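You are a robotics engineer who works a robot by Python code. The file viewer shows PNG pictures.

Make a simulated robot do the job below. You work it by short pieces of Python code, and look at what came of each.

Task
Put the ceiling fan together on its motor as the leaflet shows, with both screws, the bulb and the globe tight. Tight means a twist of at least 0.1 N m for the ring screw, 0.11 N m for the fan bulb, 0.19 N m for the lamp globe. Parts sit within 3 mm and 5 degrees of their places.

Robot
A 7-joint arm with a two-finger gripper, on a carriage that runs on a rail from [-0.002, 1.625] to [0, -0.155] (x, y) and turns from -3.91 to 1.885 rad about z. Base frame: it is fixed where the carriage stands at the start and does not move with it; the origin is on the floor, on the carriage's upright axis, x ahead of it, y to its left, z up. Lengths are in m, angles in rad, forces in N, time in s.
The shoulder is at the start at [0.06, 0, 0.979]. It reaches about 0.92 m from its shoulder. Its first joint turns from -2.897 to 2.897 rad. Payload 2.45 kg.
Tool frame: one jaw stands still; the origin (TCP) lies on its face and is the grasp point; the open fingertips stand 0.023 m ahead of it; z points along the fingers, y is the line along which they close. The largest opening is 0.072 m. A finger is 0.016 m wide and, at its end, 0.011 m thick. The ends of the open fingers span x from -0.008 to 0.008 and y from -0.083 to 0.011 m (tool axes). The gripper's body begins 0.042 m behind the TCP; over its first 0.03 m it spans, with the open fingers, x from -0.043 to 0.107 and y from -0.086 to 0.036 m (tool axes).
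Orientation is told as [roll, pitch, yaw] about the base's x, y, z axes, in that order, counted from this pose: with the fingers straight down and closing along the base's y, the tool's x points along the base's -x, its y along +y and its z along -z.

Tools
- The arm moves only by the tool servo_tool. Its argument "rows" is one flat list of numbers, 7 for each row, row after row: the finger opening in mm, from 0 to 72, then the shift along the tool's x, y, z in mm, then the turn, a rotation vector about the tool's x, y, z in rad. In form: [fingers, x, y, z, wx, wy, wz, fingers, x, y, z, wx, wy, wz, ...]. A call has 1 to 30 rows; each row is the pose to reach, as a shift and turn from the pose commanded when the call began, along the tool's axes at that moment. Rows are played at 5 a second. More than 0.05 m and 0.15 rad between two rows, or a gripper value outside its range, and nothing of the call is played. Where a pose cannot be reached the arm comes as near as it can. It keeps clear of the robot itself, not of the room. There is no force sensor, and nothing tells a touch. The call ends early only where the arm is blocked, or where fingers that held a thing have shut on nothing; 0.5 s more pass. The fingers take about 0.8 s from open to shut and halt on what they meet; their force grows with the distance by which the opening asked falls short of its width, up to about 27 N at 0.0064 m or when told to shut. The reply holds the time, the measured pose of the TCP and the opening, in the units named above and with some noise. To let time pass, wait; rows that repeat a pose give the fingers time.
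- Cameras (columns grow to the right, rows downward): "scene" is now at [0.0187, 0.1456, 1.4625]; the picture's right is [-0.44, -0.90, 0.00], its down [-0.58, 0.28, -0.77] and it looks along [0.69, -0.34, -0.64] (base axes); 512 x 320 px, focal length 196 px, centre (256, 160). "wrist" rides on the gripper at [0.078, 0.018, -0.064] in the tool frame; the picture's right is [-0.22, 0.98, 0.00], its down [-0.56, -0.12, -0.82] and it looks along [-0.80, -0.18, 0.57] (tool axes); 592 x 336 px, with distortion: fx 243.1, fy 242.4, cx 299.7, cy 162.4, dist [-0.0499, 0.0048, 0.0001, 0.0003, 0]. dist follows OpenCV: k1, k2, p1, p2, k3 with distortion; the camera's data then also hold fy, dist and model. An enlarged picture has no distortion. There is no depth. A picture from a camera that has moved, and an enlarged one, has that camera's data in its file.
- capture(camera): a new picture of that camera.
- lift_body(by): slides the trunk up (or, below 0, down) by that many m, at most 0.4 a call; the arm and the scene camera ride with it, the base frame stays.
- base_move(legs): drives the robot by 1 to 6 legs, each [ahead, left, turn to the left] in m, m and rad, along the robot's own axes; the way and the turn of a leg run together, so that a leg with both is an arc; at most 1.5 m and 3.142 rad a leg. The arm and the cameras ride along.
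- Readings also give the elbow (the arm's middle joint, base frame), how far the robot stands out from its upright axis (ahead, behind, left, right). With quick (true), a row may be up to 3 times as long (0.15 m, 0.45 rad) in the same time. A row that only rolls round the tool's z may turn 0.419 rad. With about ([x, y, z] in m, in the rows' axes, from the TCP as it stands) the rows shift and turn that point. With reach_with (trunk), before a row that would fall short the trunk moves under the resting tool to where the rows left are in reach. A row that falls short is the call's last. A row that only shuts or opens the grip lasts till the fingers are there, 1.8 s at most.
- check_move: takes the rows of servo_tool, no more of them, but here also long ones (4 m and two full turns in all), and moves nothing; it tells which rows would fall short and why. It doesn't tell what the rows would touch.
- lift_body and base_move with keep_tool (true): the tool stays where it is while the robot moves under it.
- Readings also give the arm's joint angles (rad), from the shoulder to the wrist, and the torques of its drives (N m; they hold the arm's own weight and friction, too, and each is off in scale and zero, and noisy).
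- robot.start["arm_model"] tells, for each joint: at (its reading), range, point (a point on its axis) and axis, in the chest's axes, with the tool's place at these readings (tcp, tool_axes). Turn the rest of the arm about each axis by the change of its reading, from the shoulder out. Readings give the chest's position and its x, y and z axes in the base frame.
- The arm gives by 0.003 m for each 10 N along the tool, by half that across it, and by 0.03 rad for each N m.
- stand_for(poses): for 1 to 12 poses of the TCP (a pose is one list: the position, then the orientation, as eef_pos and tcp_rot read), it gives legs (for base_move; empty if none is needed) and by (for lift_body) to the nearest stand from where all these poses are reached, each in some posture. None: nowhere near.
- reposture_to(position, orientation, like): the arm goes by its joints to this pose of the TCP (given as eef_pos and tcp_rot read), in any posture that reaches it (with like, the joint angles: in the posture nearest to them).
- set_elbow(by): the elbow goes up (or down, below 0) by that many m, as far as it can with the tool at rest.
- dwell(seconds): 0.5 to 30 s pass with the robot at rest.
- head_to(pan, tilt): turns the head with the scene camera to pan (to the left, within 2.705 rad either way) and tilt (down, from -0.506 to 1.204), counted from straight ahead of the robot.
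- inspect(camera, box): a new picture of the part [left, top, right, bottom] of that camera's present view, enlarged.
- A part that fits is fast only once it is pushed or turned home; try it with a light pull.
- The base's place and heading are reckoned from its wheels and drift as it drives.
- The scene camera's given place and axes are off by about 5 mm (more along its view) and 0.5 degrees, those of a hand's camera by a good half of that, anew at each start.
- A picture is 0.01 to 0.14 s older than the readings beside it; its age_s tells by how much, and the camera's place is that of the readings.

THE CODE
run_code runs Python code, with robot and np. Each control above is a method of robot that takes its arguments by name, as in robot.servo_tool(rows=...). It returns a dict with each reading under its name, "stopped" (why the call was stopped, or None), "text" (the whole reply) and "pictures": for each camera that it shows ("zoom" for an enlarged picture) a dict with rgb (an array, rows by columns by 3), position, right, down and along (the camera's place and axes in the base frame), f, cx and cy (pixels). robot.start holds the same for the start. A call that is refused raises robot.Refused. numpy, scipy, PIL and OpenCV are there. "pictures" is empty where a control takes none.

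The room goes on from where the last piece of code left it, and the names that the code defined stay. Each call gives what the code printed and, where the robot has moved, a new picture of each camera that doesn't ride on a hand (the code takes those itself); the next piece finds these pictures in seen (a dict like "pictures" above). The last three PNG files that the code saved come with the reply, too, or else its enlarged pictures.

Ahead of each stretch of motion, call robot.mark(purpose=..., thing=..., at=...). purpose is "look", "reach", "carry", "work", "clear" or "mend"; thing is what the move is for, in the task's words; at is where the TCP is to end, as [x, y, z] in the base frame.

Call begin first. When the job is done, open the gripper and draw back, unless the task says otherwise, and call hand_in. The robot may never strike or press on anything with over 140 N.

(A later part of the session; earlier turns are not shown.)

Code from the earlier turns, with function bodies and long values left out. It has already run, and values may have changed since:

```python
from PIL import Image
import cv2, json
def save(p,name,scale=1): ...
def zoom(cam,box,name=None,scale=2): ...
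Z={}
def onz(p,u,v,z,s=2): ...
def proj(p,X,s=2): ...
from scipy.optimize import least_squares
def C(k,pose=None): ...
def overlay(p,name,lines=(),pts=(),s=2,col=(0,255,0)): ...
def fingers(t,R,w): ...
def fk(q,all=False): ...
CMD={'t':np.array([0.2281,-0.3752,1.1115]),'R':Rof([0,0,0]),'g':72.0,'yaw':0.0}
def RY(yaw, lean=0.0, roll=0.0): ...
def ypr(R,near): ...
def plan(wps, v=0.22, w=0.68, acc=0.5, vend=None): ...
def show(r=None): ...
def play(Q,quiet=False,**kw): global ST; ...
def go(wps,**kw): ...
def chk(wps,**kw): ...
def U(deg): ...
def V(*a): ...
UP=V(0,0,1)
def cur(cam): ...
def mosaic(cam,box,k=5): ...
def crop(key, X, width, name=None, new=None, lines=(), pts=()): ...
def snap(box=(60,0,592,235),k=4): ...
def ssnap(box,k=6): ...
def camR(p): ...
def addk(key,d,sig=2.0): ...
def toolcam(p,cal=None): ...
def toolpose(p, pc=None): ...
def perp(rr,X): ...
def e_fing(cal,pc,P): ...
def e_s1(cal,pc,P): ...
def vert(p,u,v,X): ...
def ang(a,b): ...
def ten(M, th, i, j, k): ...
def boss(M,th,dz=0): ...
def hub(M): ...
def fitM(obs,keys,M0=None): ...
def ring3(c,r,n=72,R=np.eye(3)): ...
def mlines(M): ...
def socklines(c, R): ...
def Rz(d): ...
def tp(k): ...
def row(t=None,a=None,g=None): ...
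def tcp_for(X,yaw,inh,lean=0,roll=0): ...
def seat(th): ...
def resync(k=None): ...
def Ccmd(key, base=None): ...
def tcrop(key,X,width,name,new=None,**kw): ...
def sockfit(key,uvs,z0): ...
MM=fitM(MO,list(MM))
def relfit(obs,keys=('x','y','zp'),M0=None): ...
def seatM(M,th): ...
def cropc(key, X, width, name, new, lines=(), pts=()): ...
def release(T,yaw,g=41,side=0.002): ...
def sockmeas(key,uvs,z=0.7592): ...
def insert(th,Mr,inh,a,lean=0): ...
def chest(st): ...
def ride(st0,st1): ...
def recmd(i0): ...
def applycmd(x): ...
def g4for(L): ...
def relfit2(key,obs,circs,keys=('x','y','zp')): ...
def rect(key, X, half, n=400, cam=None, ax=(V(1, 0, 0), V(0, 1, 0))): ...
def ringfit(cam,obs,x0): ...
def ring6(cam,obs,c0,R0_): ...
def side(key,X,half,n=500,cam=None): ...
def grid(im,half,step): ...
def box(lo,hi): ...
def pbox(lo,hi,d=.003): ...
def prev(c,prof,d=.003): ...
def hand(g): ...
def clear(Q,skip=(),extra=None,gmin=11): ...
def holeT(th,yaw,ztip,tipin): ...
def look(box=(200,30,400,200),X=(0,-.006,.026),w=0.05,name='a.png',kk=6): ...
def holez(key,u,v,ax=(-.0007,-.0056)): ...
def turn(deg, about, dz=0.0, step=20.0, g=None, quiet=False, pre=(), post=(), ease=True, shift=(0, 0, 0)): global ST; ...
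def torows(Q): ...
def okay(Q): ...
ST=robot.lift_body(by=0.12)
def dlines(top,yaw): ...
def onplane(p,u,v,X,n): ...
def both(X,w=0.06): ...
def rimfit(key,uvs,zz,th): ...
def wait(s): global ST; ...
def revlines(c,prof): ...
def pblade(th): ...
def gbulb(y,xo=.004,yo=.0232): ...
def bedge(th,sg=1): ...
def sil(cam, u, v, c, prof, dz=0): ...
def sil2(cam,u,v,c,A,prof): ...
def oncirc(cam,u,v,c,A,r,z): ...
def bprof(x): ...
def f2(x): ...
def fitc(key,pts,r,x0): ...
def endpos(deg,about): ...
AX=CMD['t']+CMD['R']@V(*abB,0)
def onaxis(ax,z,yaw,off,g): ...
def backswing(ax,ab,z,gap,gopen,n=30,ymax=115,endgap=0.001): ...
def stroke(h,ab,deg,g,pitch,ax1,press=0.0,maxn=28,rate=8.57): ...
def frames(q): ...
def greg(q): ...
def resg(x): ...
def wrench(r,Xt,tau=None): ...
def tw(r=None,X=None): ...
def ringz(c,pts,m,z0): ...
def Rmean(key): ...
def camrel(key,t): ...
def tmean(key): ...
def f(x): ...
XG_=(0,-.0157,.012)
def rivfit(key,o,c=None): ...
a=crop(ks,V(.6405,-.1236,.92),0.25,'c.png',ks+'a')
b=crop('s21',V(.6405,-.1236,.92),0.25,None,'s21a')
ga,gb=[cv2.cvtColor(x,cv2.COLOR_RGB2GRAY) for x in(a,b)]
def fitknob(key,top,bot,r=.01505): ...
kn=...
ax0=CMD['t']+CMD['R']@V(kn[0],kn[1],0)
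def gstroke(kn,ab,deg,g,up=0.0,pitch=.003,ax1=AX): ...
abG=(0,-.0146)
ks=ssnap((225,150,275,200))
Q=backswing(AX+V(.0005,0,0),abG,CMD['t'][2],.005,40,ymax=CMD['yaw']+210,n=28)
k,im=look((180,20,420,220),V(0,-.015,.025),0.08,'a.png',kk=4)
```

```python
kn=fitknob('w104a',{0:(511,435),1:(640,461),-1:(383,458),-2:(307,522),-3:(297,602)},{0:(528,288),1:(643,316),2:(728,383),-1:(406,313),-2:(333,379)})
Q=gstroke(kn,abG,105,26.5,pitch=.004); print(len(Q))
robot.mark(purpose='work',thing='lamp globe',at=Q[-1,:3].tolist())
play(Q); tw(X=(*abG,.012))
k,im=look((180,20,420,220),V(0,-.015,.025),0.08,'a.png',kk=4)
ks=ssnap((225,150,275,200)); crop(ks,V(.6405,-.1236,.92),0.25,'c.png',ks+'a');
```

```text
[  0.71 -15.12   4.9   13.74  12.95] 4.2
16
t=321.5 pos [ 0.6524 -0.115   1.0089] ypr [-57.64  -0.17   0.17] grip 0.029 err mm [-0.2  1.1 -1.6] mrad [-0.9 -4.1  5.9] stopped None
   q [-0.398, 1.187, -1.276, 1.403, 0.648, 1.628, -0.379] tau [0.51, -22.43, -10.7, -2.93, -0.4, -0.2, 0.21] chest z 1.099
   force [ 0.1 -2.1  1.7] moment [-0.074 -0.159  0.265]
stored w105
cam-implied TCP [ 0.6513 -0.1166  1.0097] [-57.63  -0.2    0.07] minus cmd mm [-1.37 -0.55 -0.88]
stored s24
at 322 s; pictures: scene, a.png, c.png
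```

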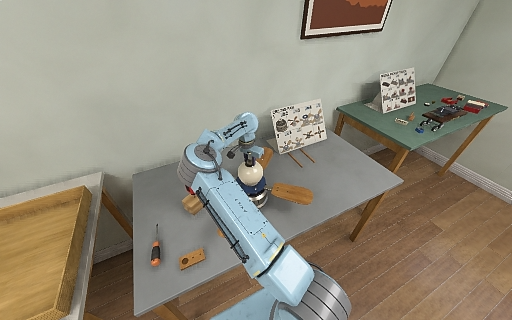

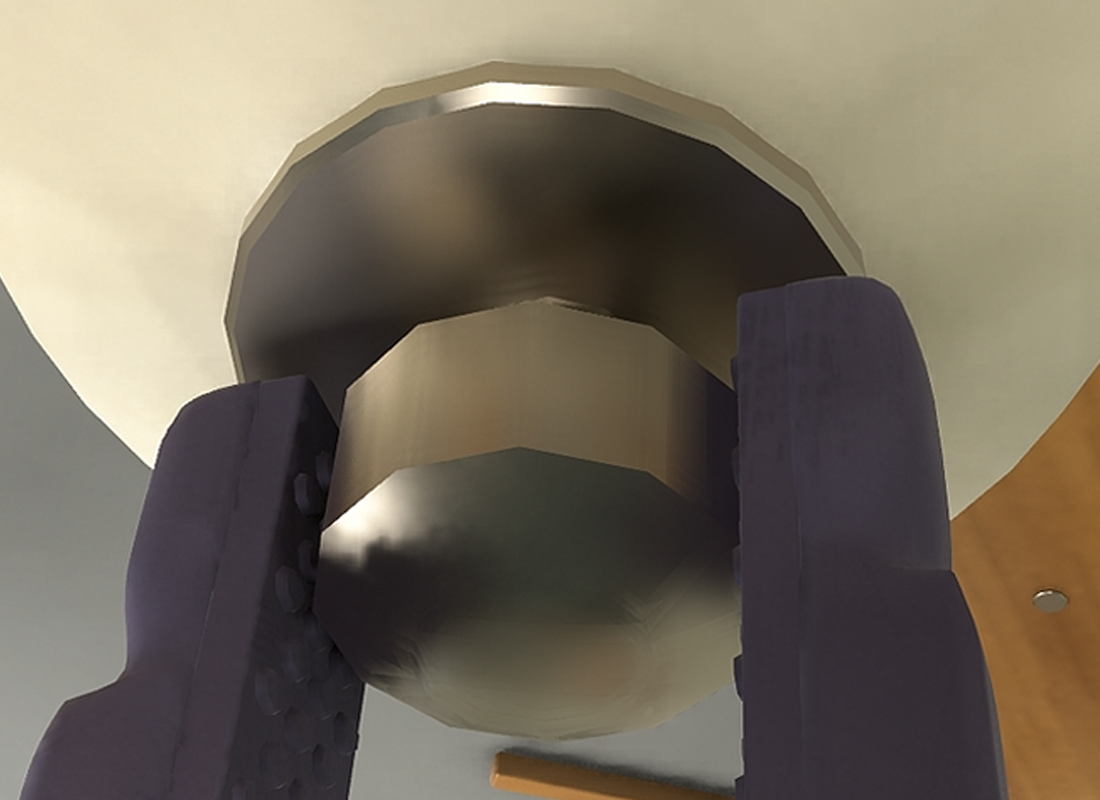

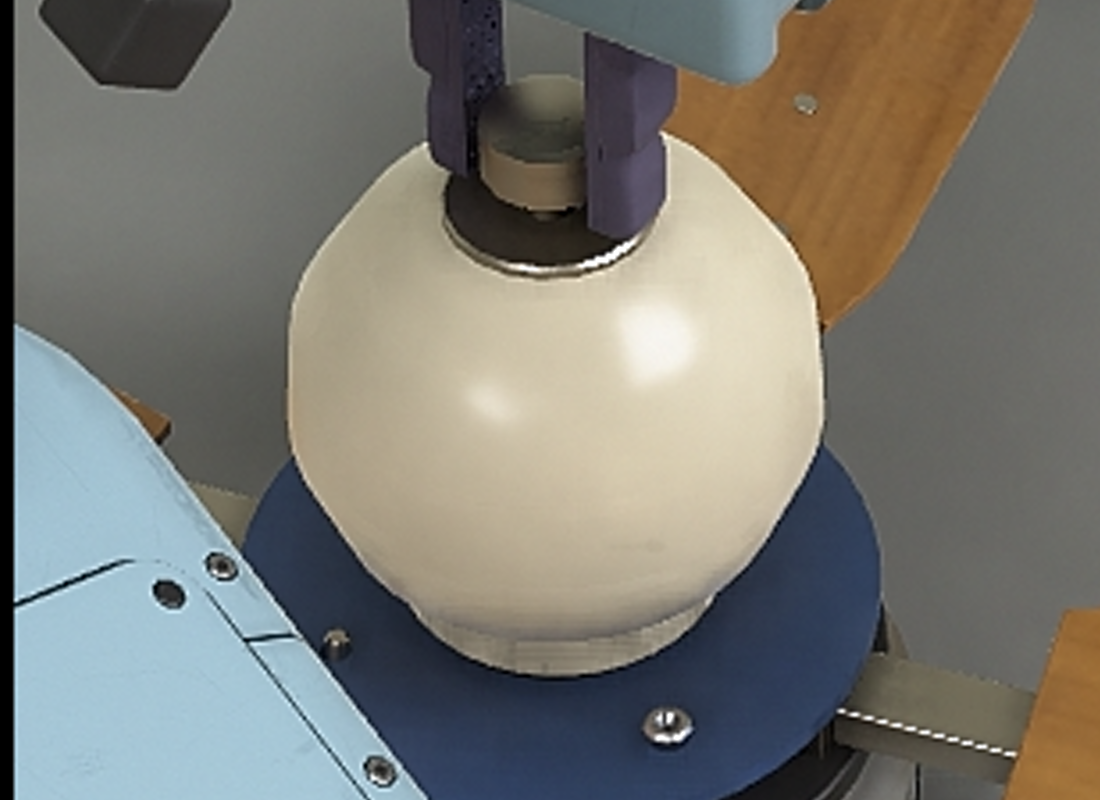

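```python
robot.mark(purpose='work',thing='lamp globe',at=endpos(.7,abG))
turn(0.7,abG,g=23.4,pre=(23.4,)); tw(X=(*abG,.012))
wait(0.5); tw(X=(*abG,.012))
k,im=look((180,20,420,220),V(0,-.015,.025),0.08,'a.png',kk=4)
ks=ssnap((225,150,275,200)); crop(ks,V(.6405,-.1236,.92),0.25,'c.png',ks+'a');
```

```text
t=322.5 pos [ 0.6525 -0.1152  1.0089] ypr [-58.16  -0.17  -0.  ] grip 0.029 err mm [-0.2  1.  -1.6] mrad [-2.6 -1.6  9.1] stopped None
   q [-0.398, 1.189, -1.278, 1.401, 0.648, 1.63, -0.37] tau [1.05, -22.63, -11.7, -3.25, -0.07, -0.55, 0.31] chest z 1.0992
   allow [4.189, -3.84]
   force [-2.2 -0.9  1.5] moment [-0.231 -0.345  0.401]
t 323.0 z 1.0089 fk z 1.0092 yaw -58.16 q7 -0.37 tau [1.04, -22.96, -11.33, -3.17, -0.09, -0.6, 0.31]
   force [-2.  -1.1  1.6] moment [-0.249 -0.405  0.395]
stored w106
cam-implied TCP [ 0.652  -0.1167  1.0101] [-58.24  -0.22   0.  ] minus cmd mm [-0.72 -0.54 -0.44]
stored s25
at 323 s; pictures: scene, a.png, c.png
```

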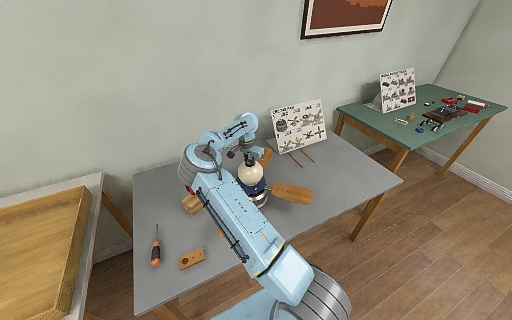

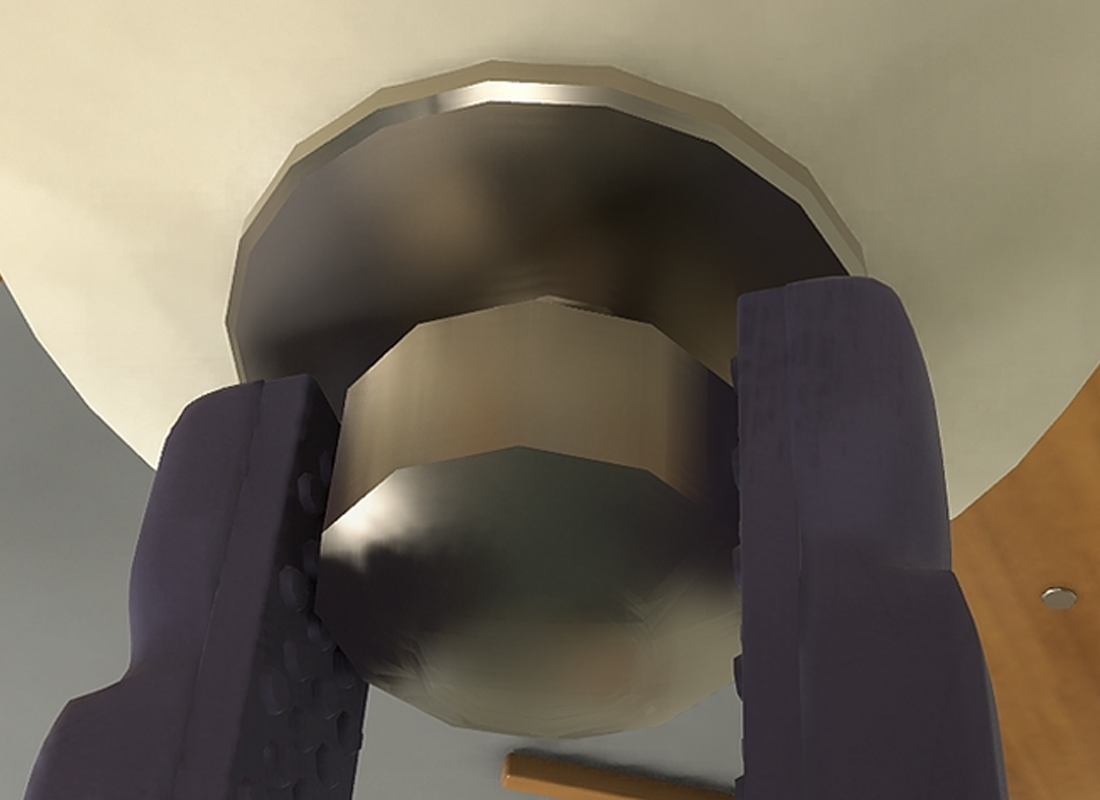

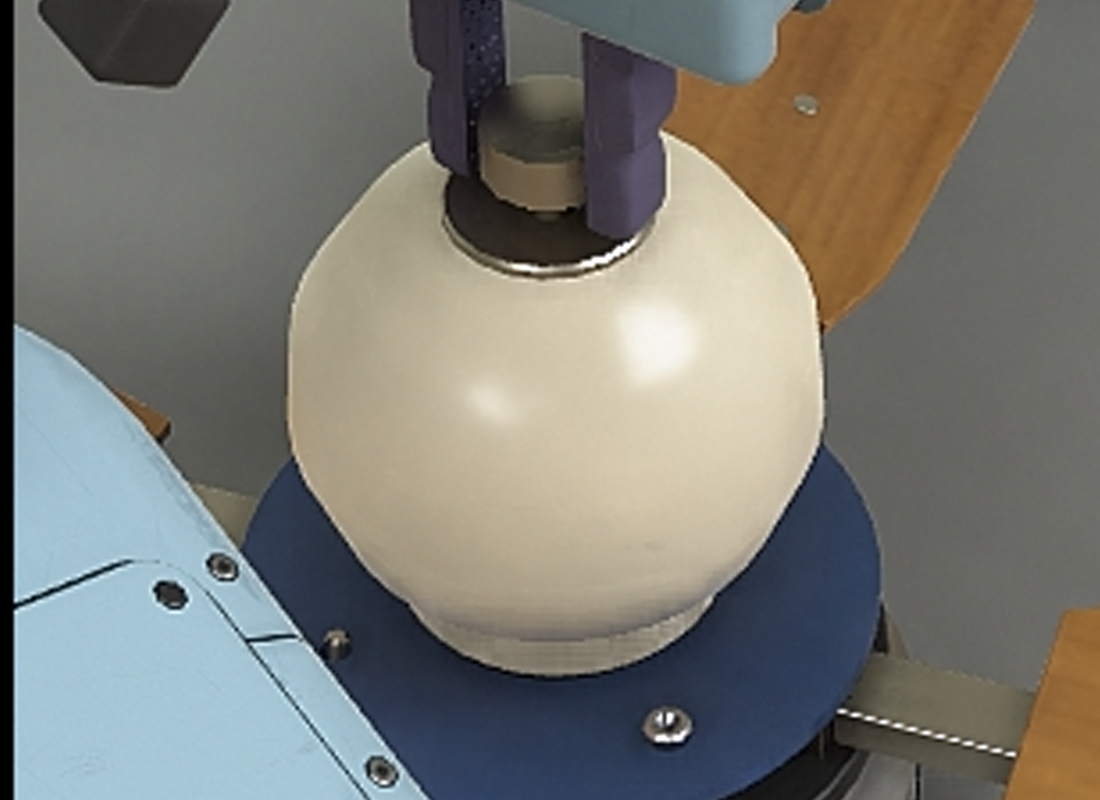

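```python
t0=CMD['t'].copy(); t1=t0+CMD['R']@V(0,.006,0); y0=CMD['yaw']; tE=V(.53,.09,1.10)
Q0=[row(t0,y0,44)]
sv=dict(CMD); CMD['g']=44
Q1=plan([(t1+UP*.004,y0,48),(t1+UP*.045,y0,60),(tE,y0+15,72)],v=0.16,acc=0.7)
CMD.update(sv)
Q=np.r_[Q0,Q1]; print(len(Q),okay(Q)); print(Q[:7])
robot.mark(purpose='clear',thing='lamp globe',at=tE.tolist())
play(Q); print(ST['elbow'])
zoom('scene',(170,125,330,255),'a.png')
ks=ssnap((225,150,275,215)); crop(ks,V(.6405,-.1236,.90),0.30,'c.png',ks+'a')
save(cur('wrist'),'b.png',2)
```

```text
14 rows: every row is in reach
14 True
[[  0.6527  -0.1162   1.0105 -58.6745   0.       0.      44.    ]
 [  0.6565  -0.1139   1.0125 -58.6745   0.       0.      46.3398]
 [  0.6579  -0.1131   1.0254 -58.6745   0.       0.      52.3256]
 [  0.6579  -0.1131   1.0477 -58.6745   0.       0.      58.0964]
 [  0.6504  -0.1013   1.0717 -57.8011   0.       0.      64.4288]
 [  0.6347  -0.0764   1.0824 -55.9626   0.       0.      67.3274]
 [  0.6184  -0.0504   1.0889 -54.0438   0.       0.      69.055 ]]
t=326.5 pos [0.5309 0.0891 1.0983] ypr [-43.49  -0.23   0.06] grip 0.0707 err mm [ 0.9 -0.9 -1.7] mrad [-2.  -3.6  3.3] stopped None
   q [-1.04, 0.941, -1.461, 1.827, 0.503, 1.588, -0.386] tau [-1.28, -18.5, -10.0, -5.06, -0.14, -0.11, -0.06] chest z 1.099
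[0.2606, 0.2625, 1.3342]
stored s26
at 326 s; pictures: scene, a.png, c.png, b.png
```

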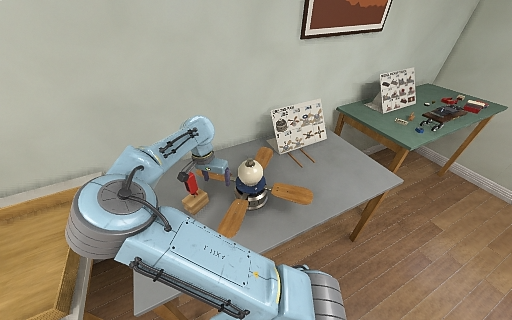

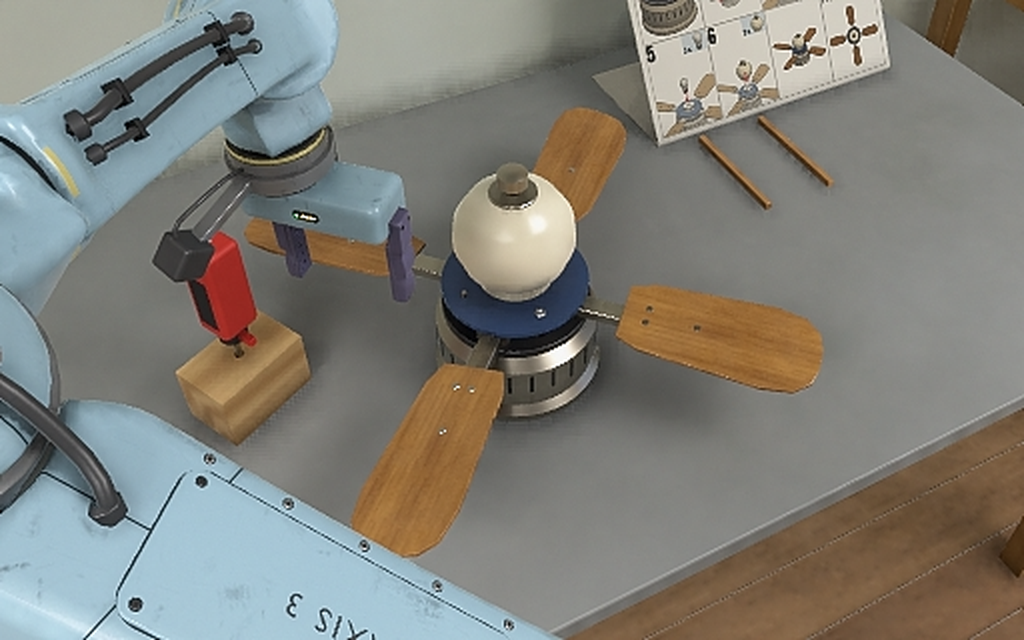

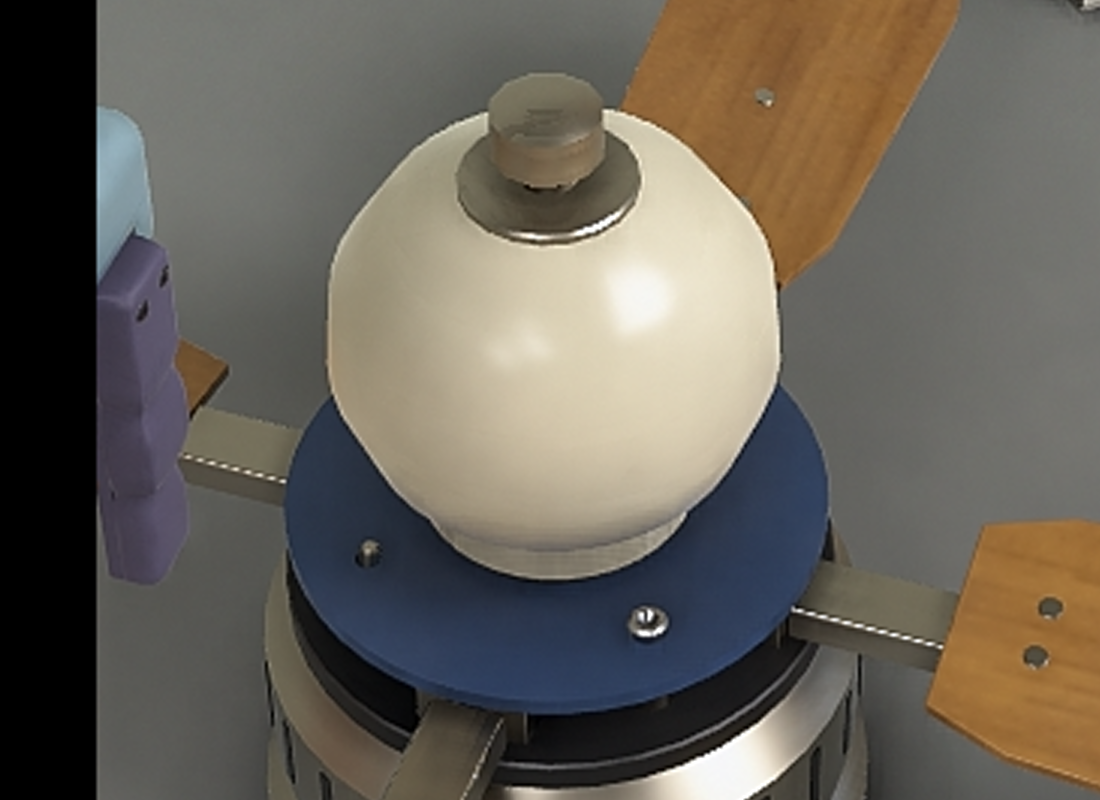

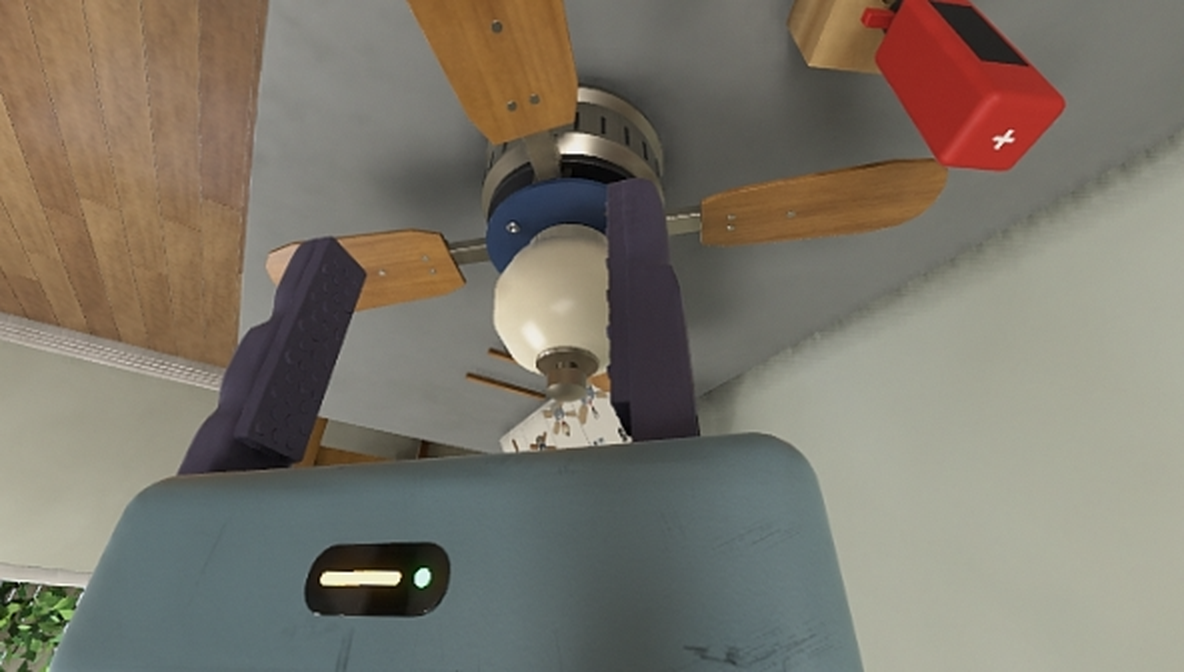

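```python
zoom('scene',(268,96,332,156),'a.png')
ks=ssnap((195,140,320,245)); im=crop(ks,V(.6405,-.1236,.855),0.48,'b.png',ks+'a')
old=crop('s16',V(.6405,-.1236,.855),0.48,None,'s16d')
a=crop('s26',V(.6405,-.1236,.92),0.22,None,'s26b'); b=crop('s25',V(.6405,-.1236,.92),0.22,None,'s25b')
ga,gb=[cv2.cvtColor(x,cv2.COLOR_RGB2GRAY) for x in(a,b)]
Image.fromarray(np.dstack([ga,gb,gb])).save('c.png')
```

```text
stored s27
at 326 s; pictures: a.png, b.png, c.png
```

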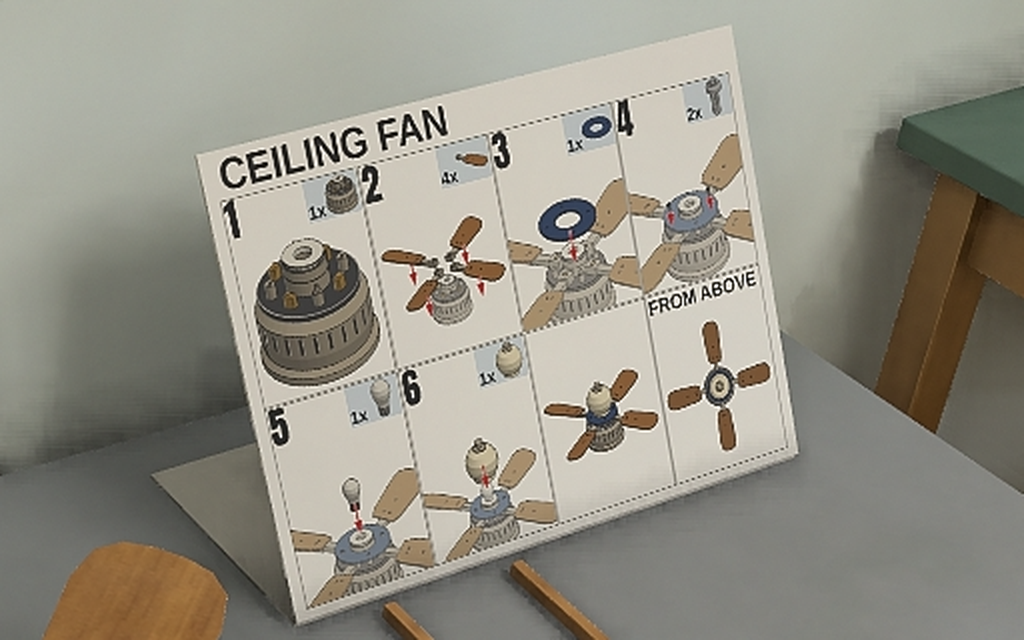

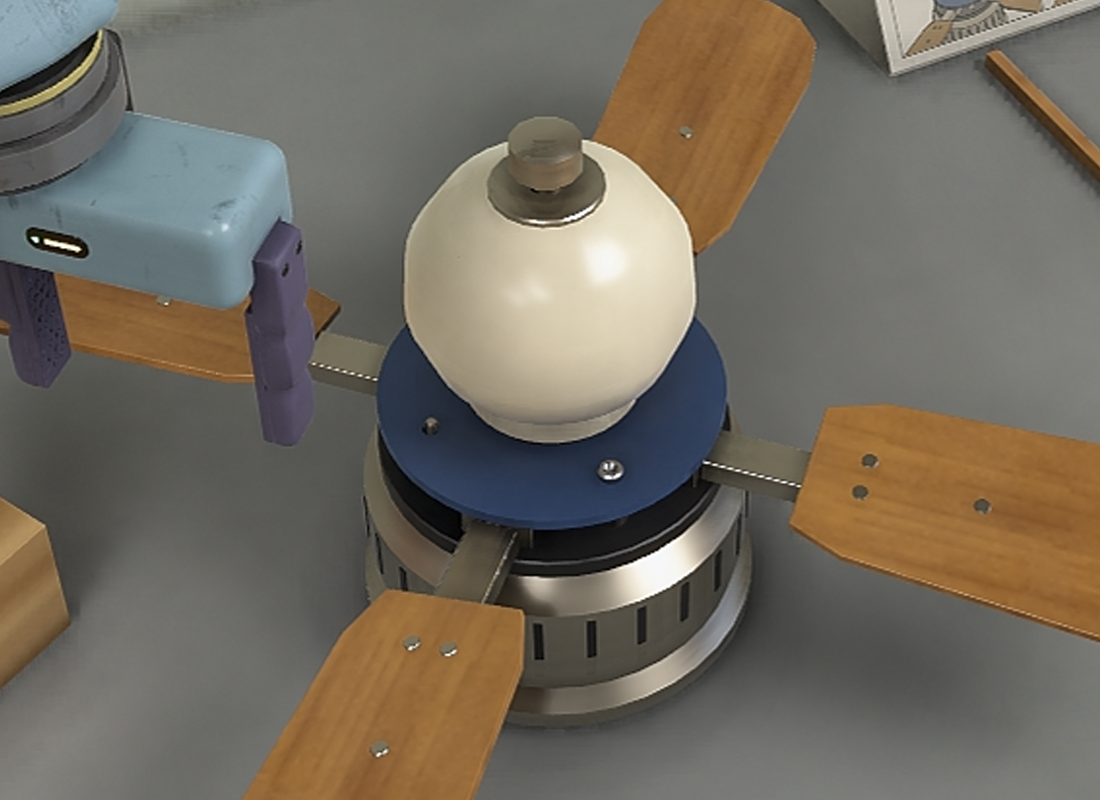

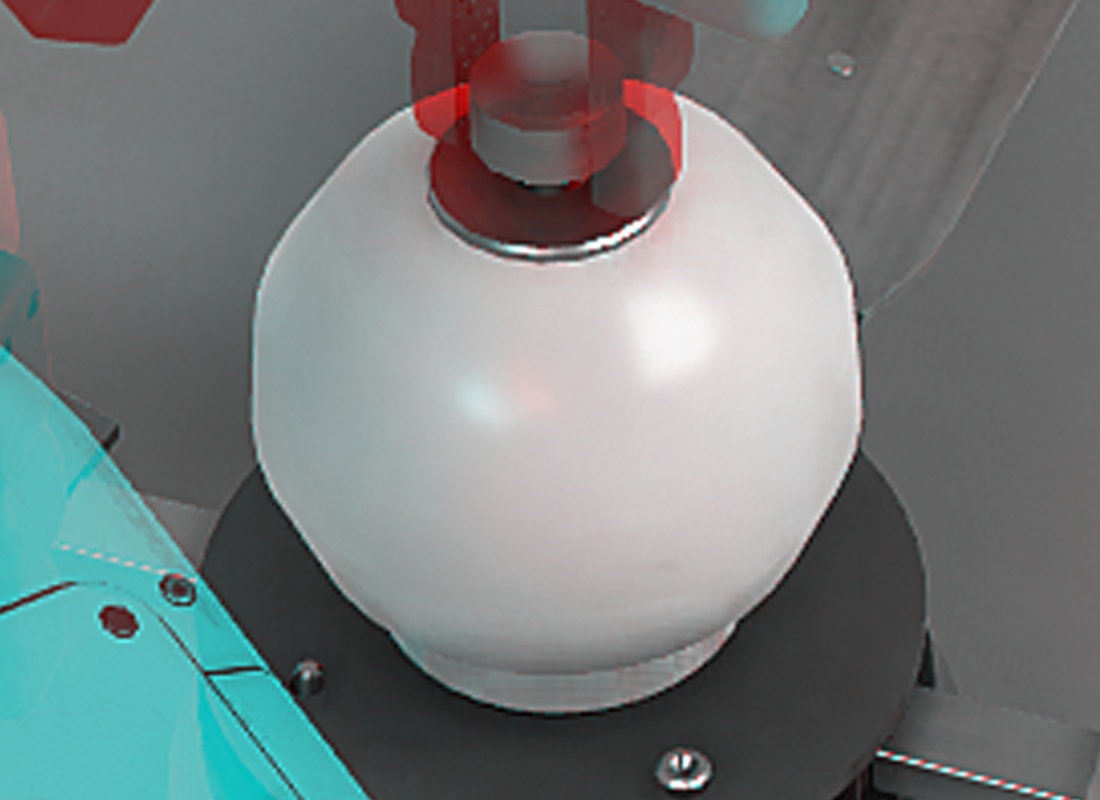

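```python
c=C('s27a'); zr=hub(MM)[2]-.029
P=np.array([onz(c,u,v,zr) for u,v in[(164,300),(379,749),(982,506),(685,132)]]); m=P.mean(0)
print('centre',m,'r',np.linalg.norm(P-m,axis=1).round(4),'ang',np.degrees(np.arctan2(P[:,1]-m[1],P[:,0]-m[0])).round(2))
print('knob top',onz(c,545,141,1.0095-.0042))
```

```text
centre [ 0.6406 -0.1252  0.8553] r [0.1896 0.1897 0.1898 0.1896] ang [  45.03  134.95 -134.93  -45.  ]
knob top [ 0.6382 -0.1241  1.0053]
at 326 s; pictures: none, as the robot has not moved
```

Request:
hand_in()

```text
Handed in.
```

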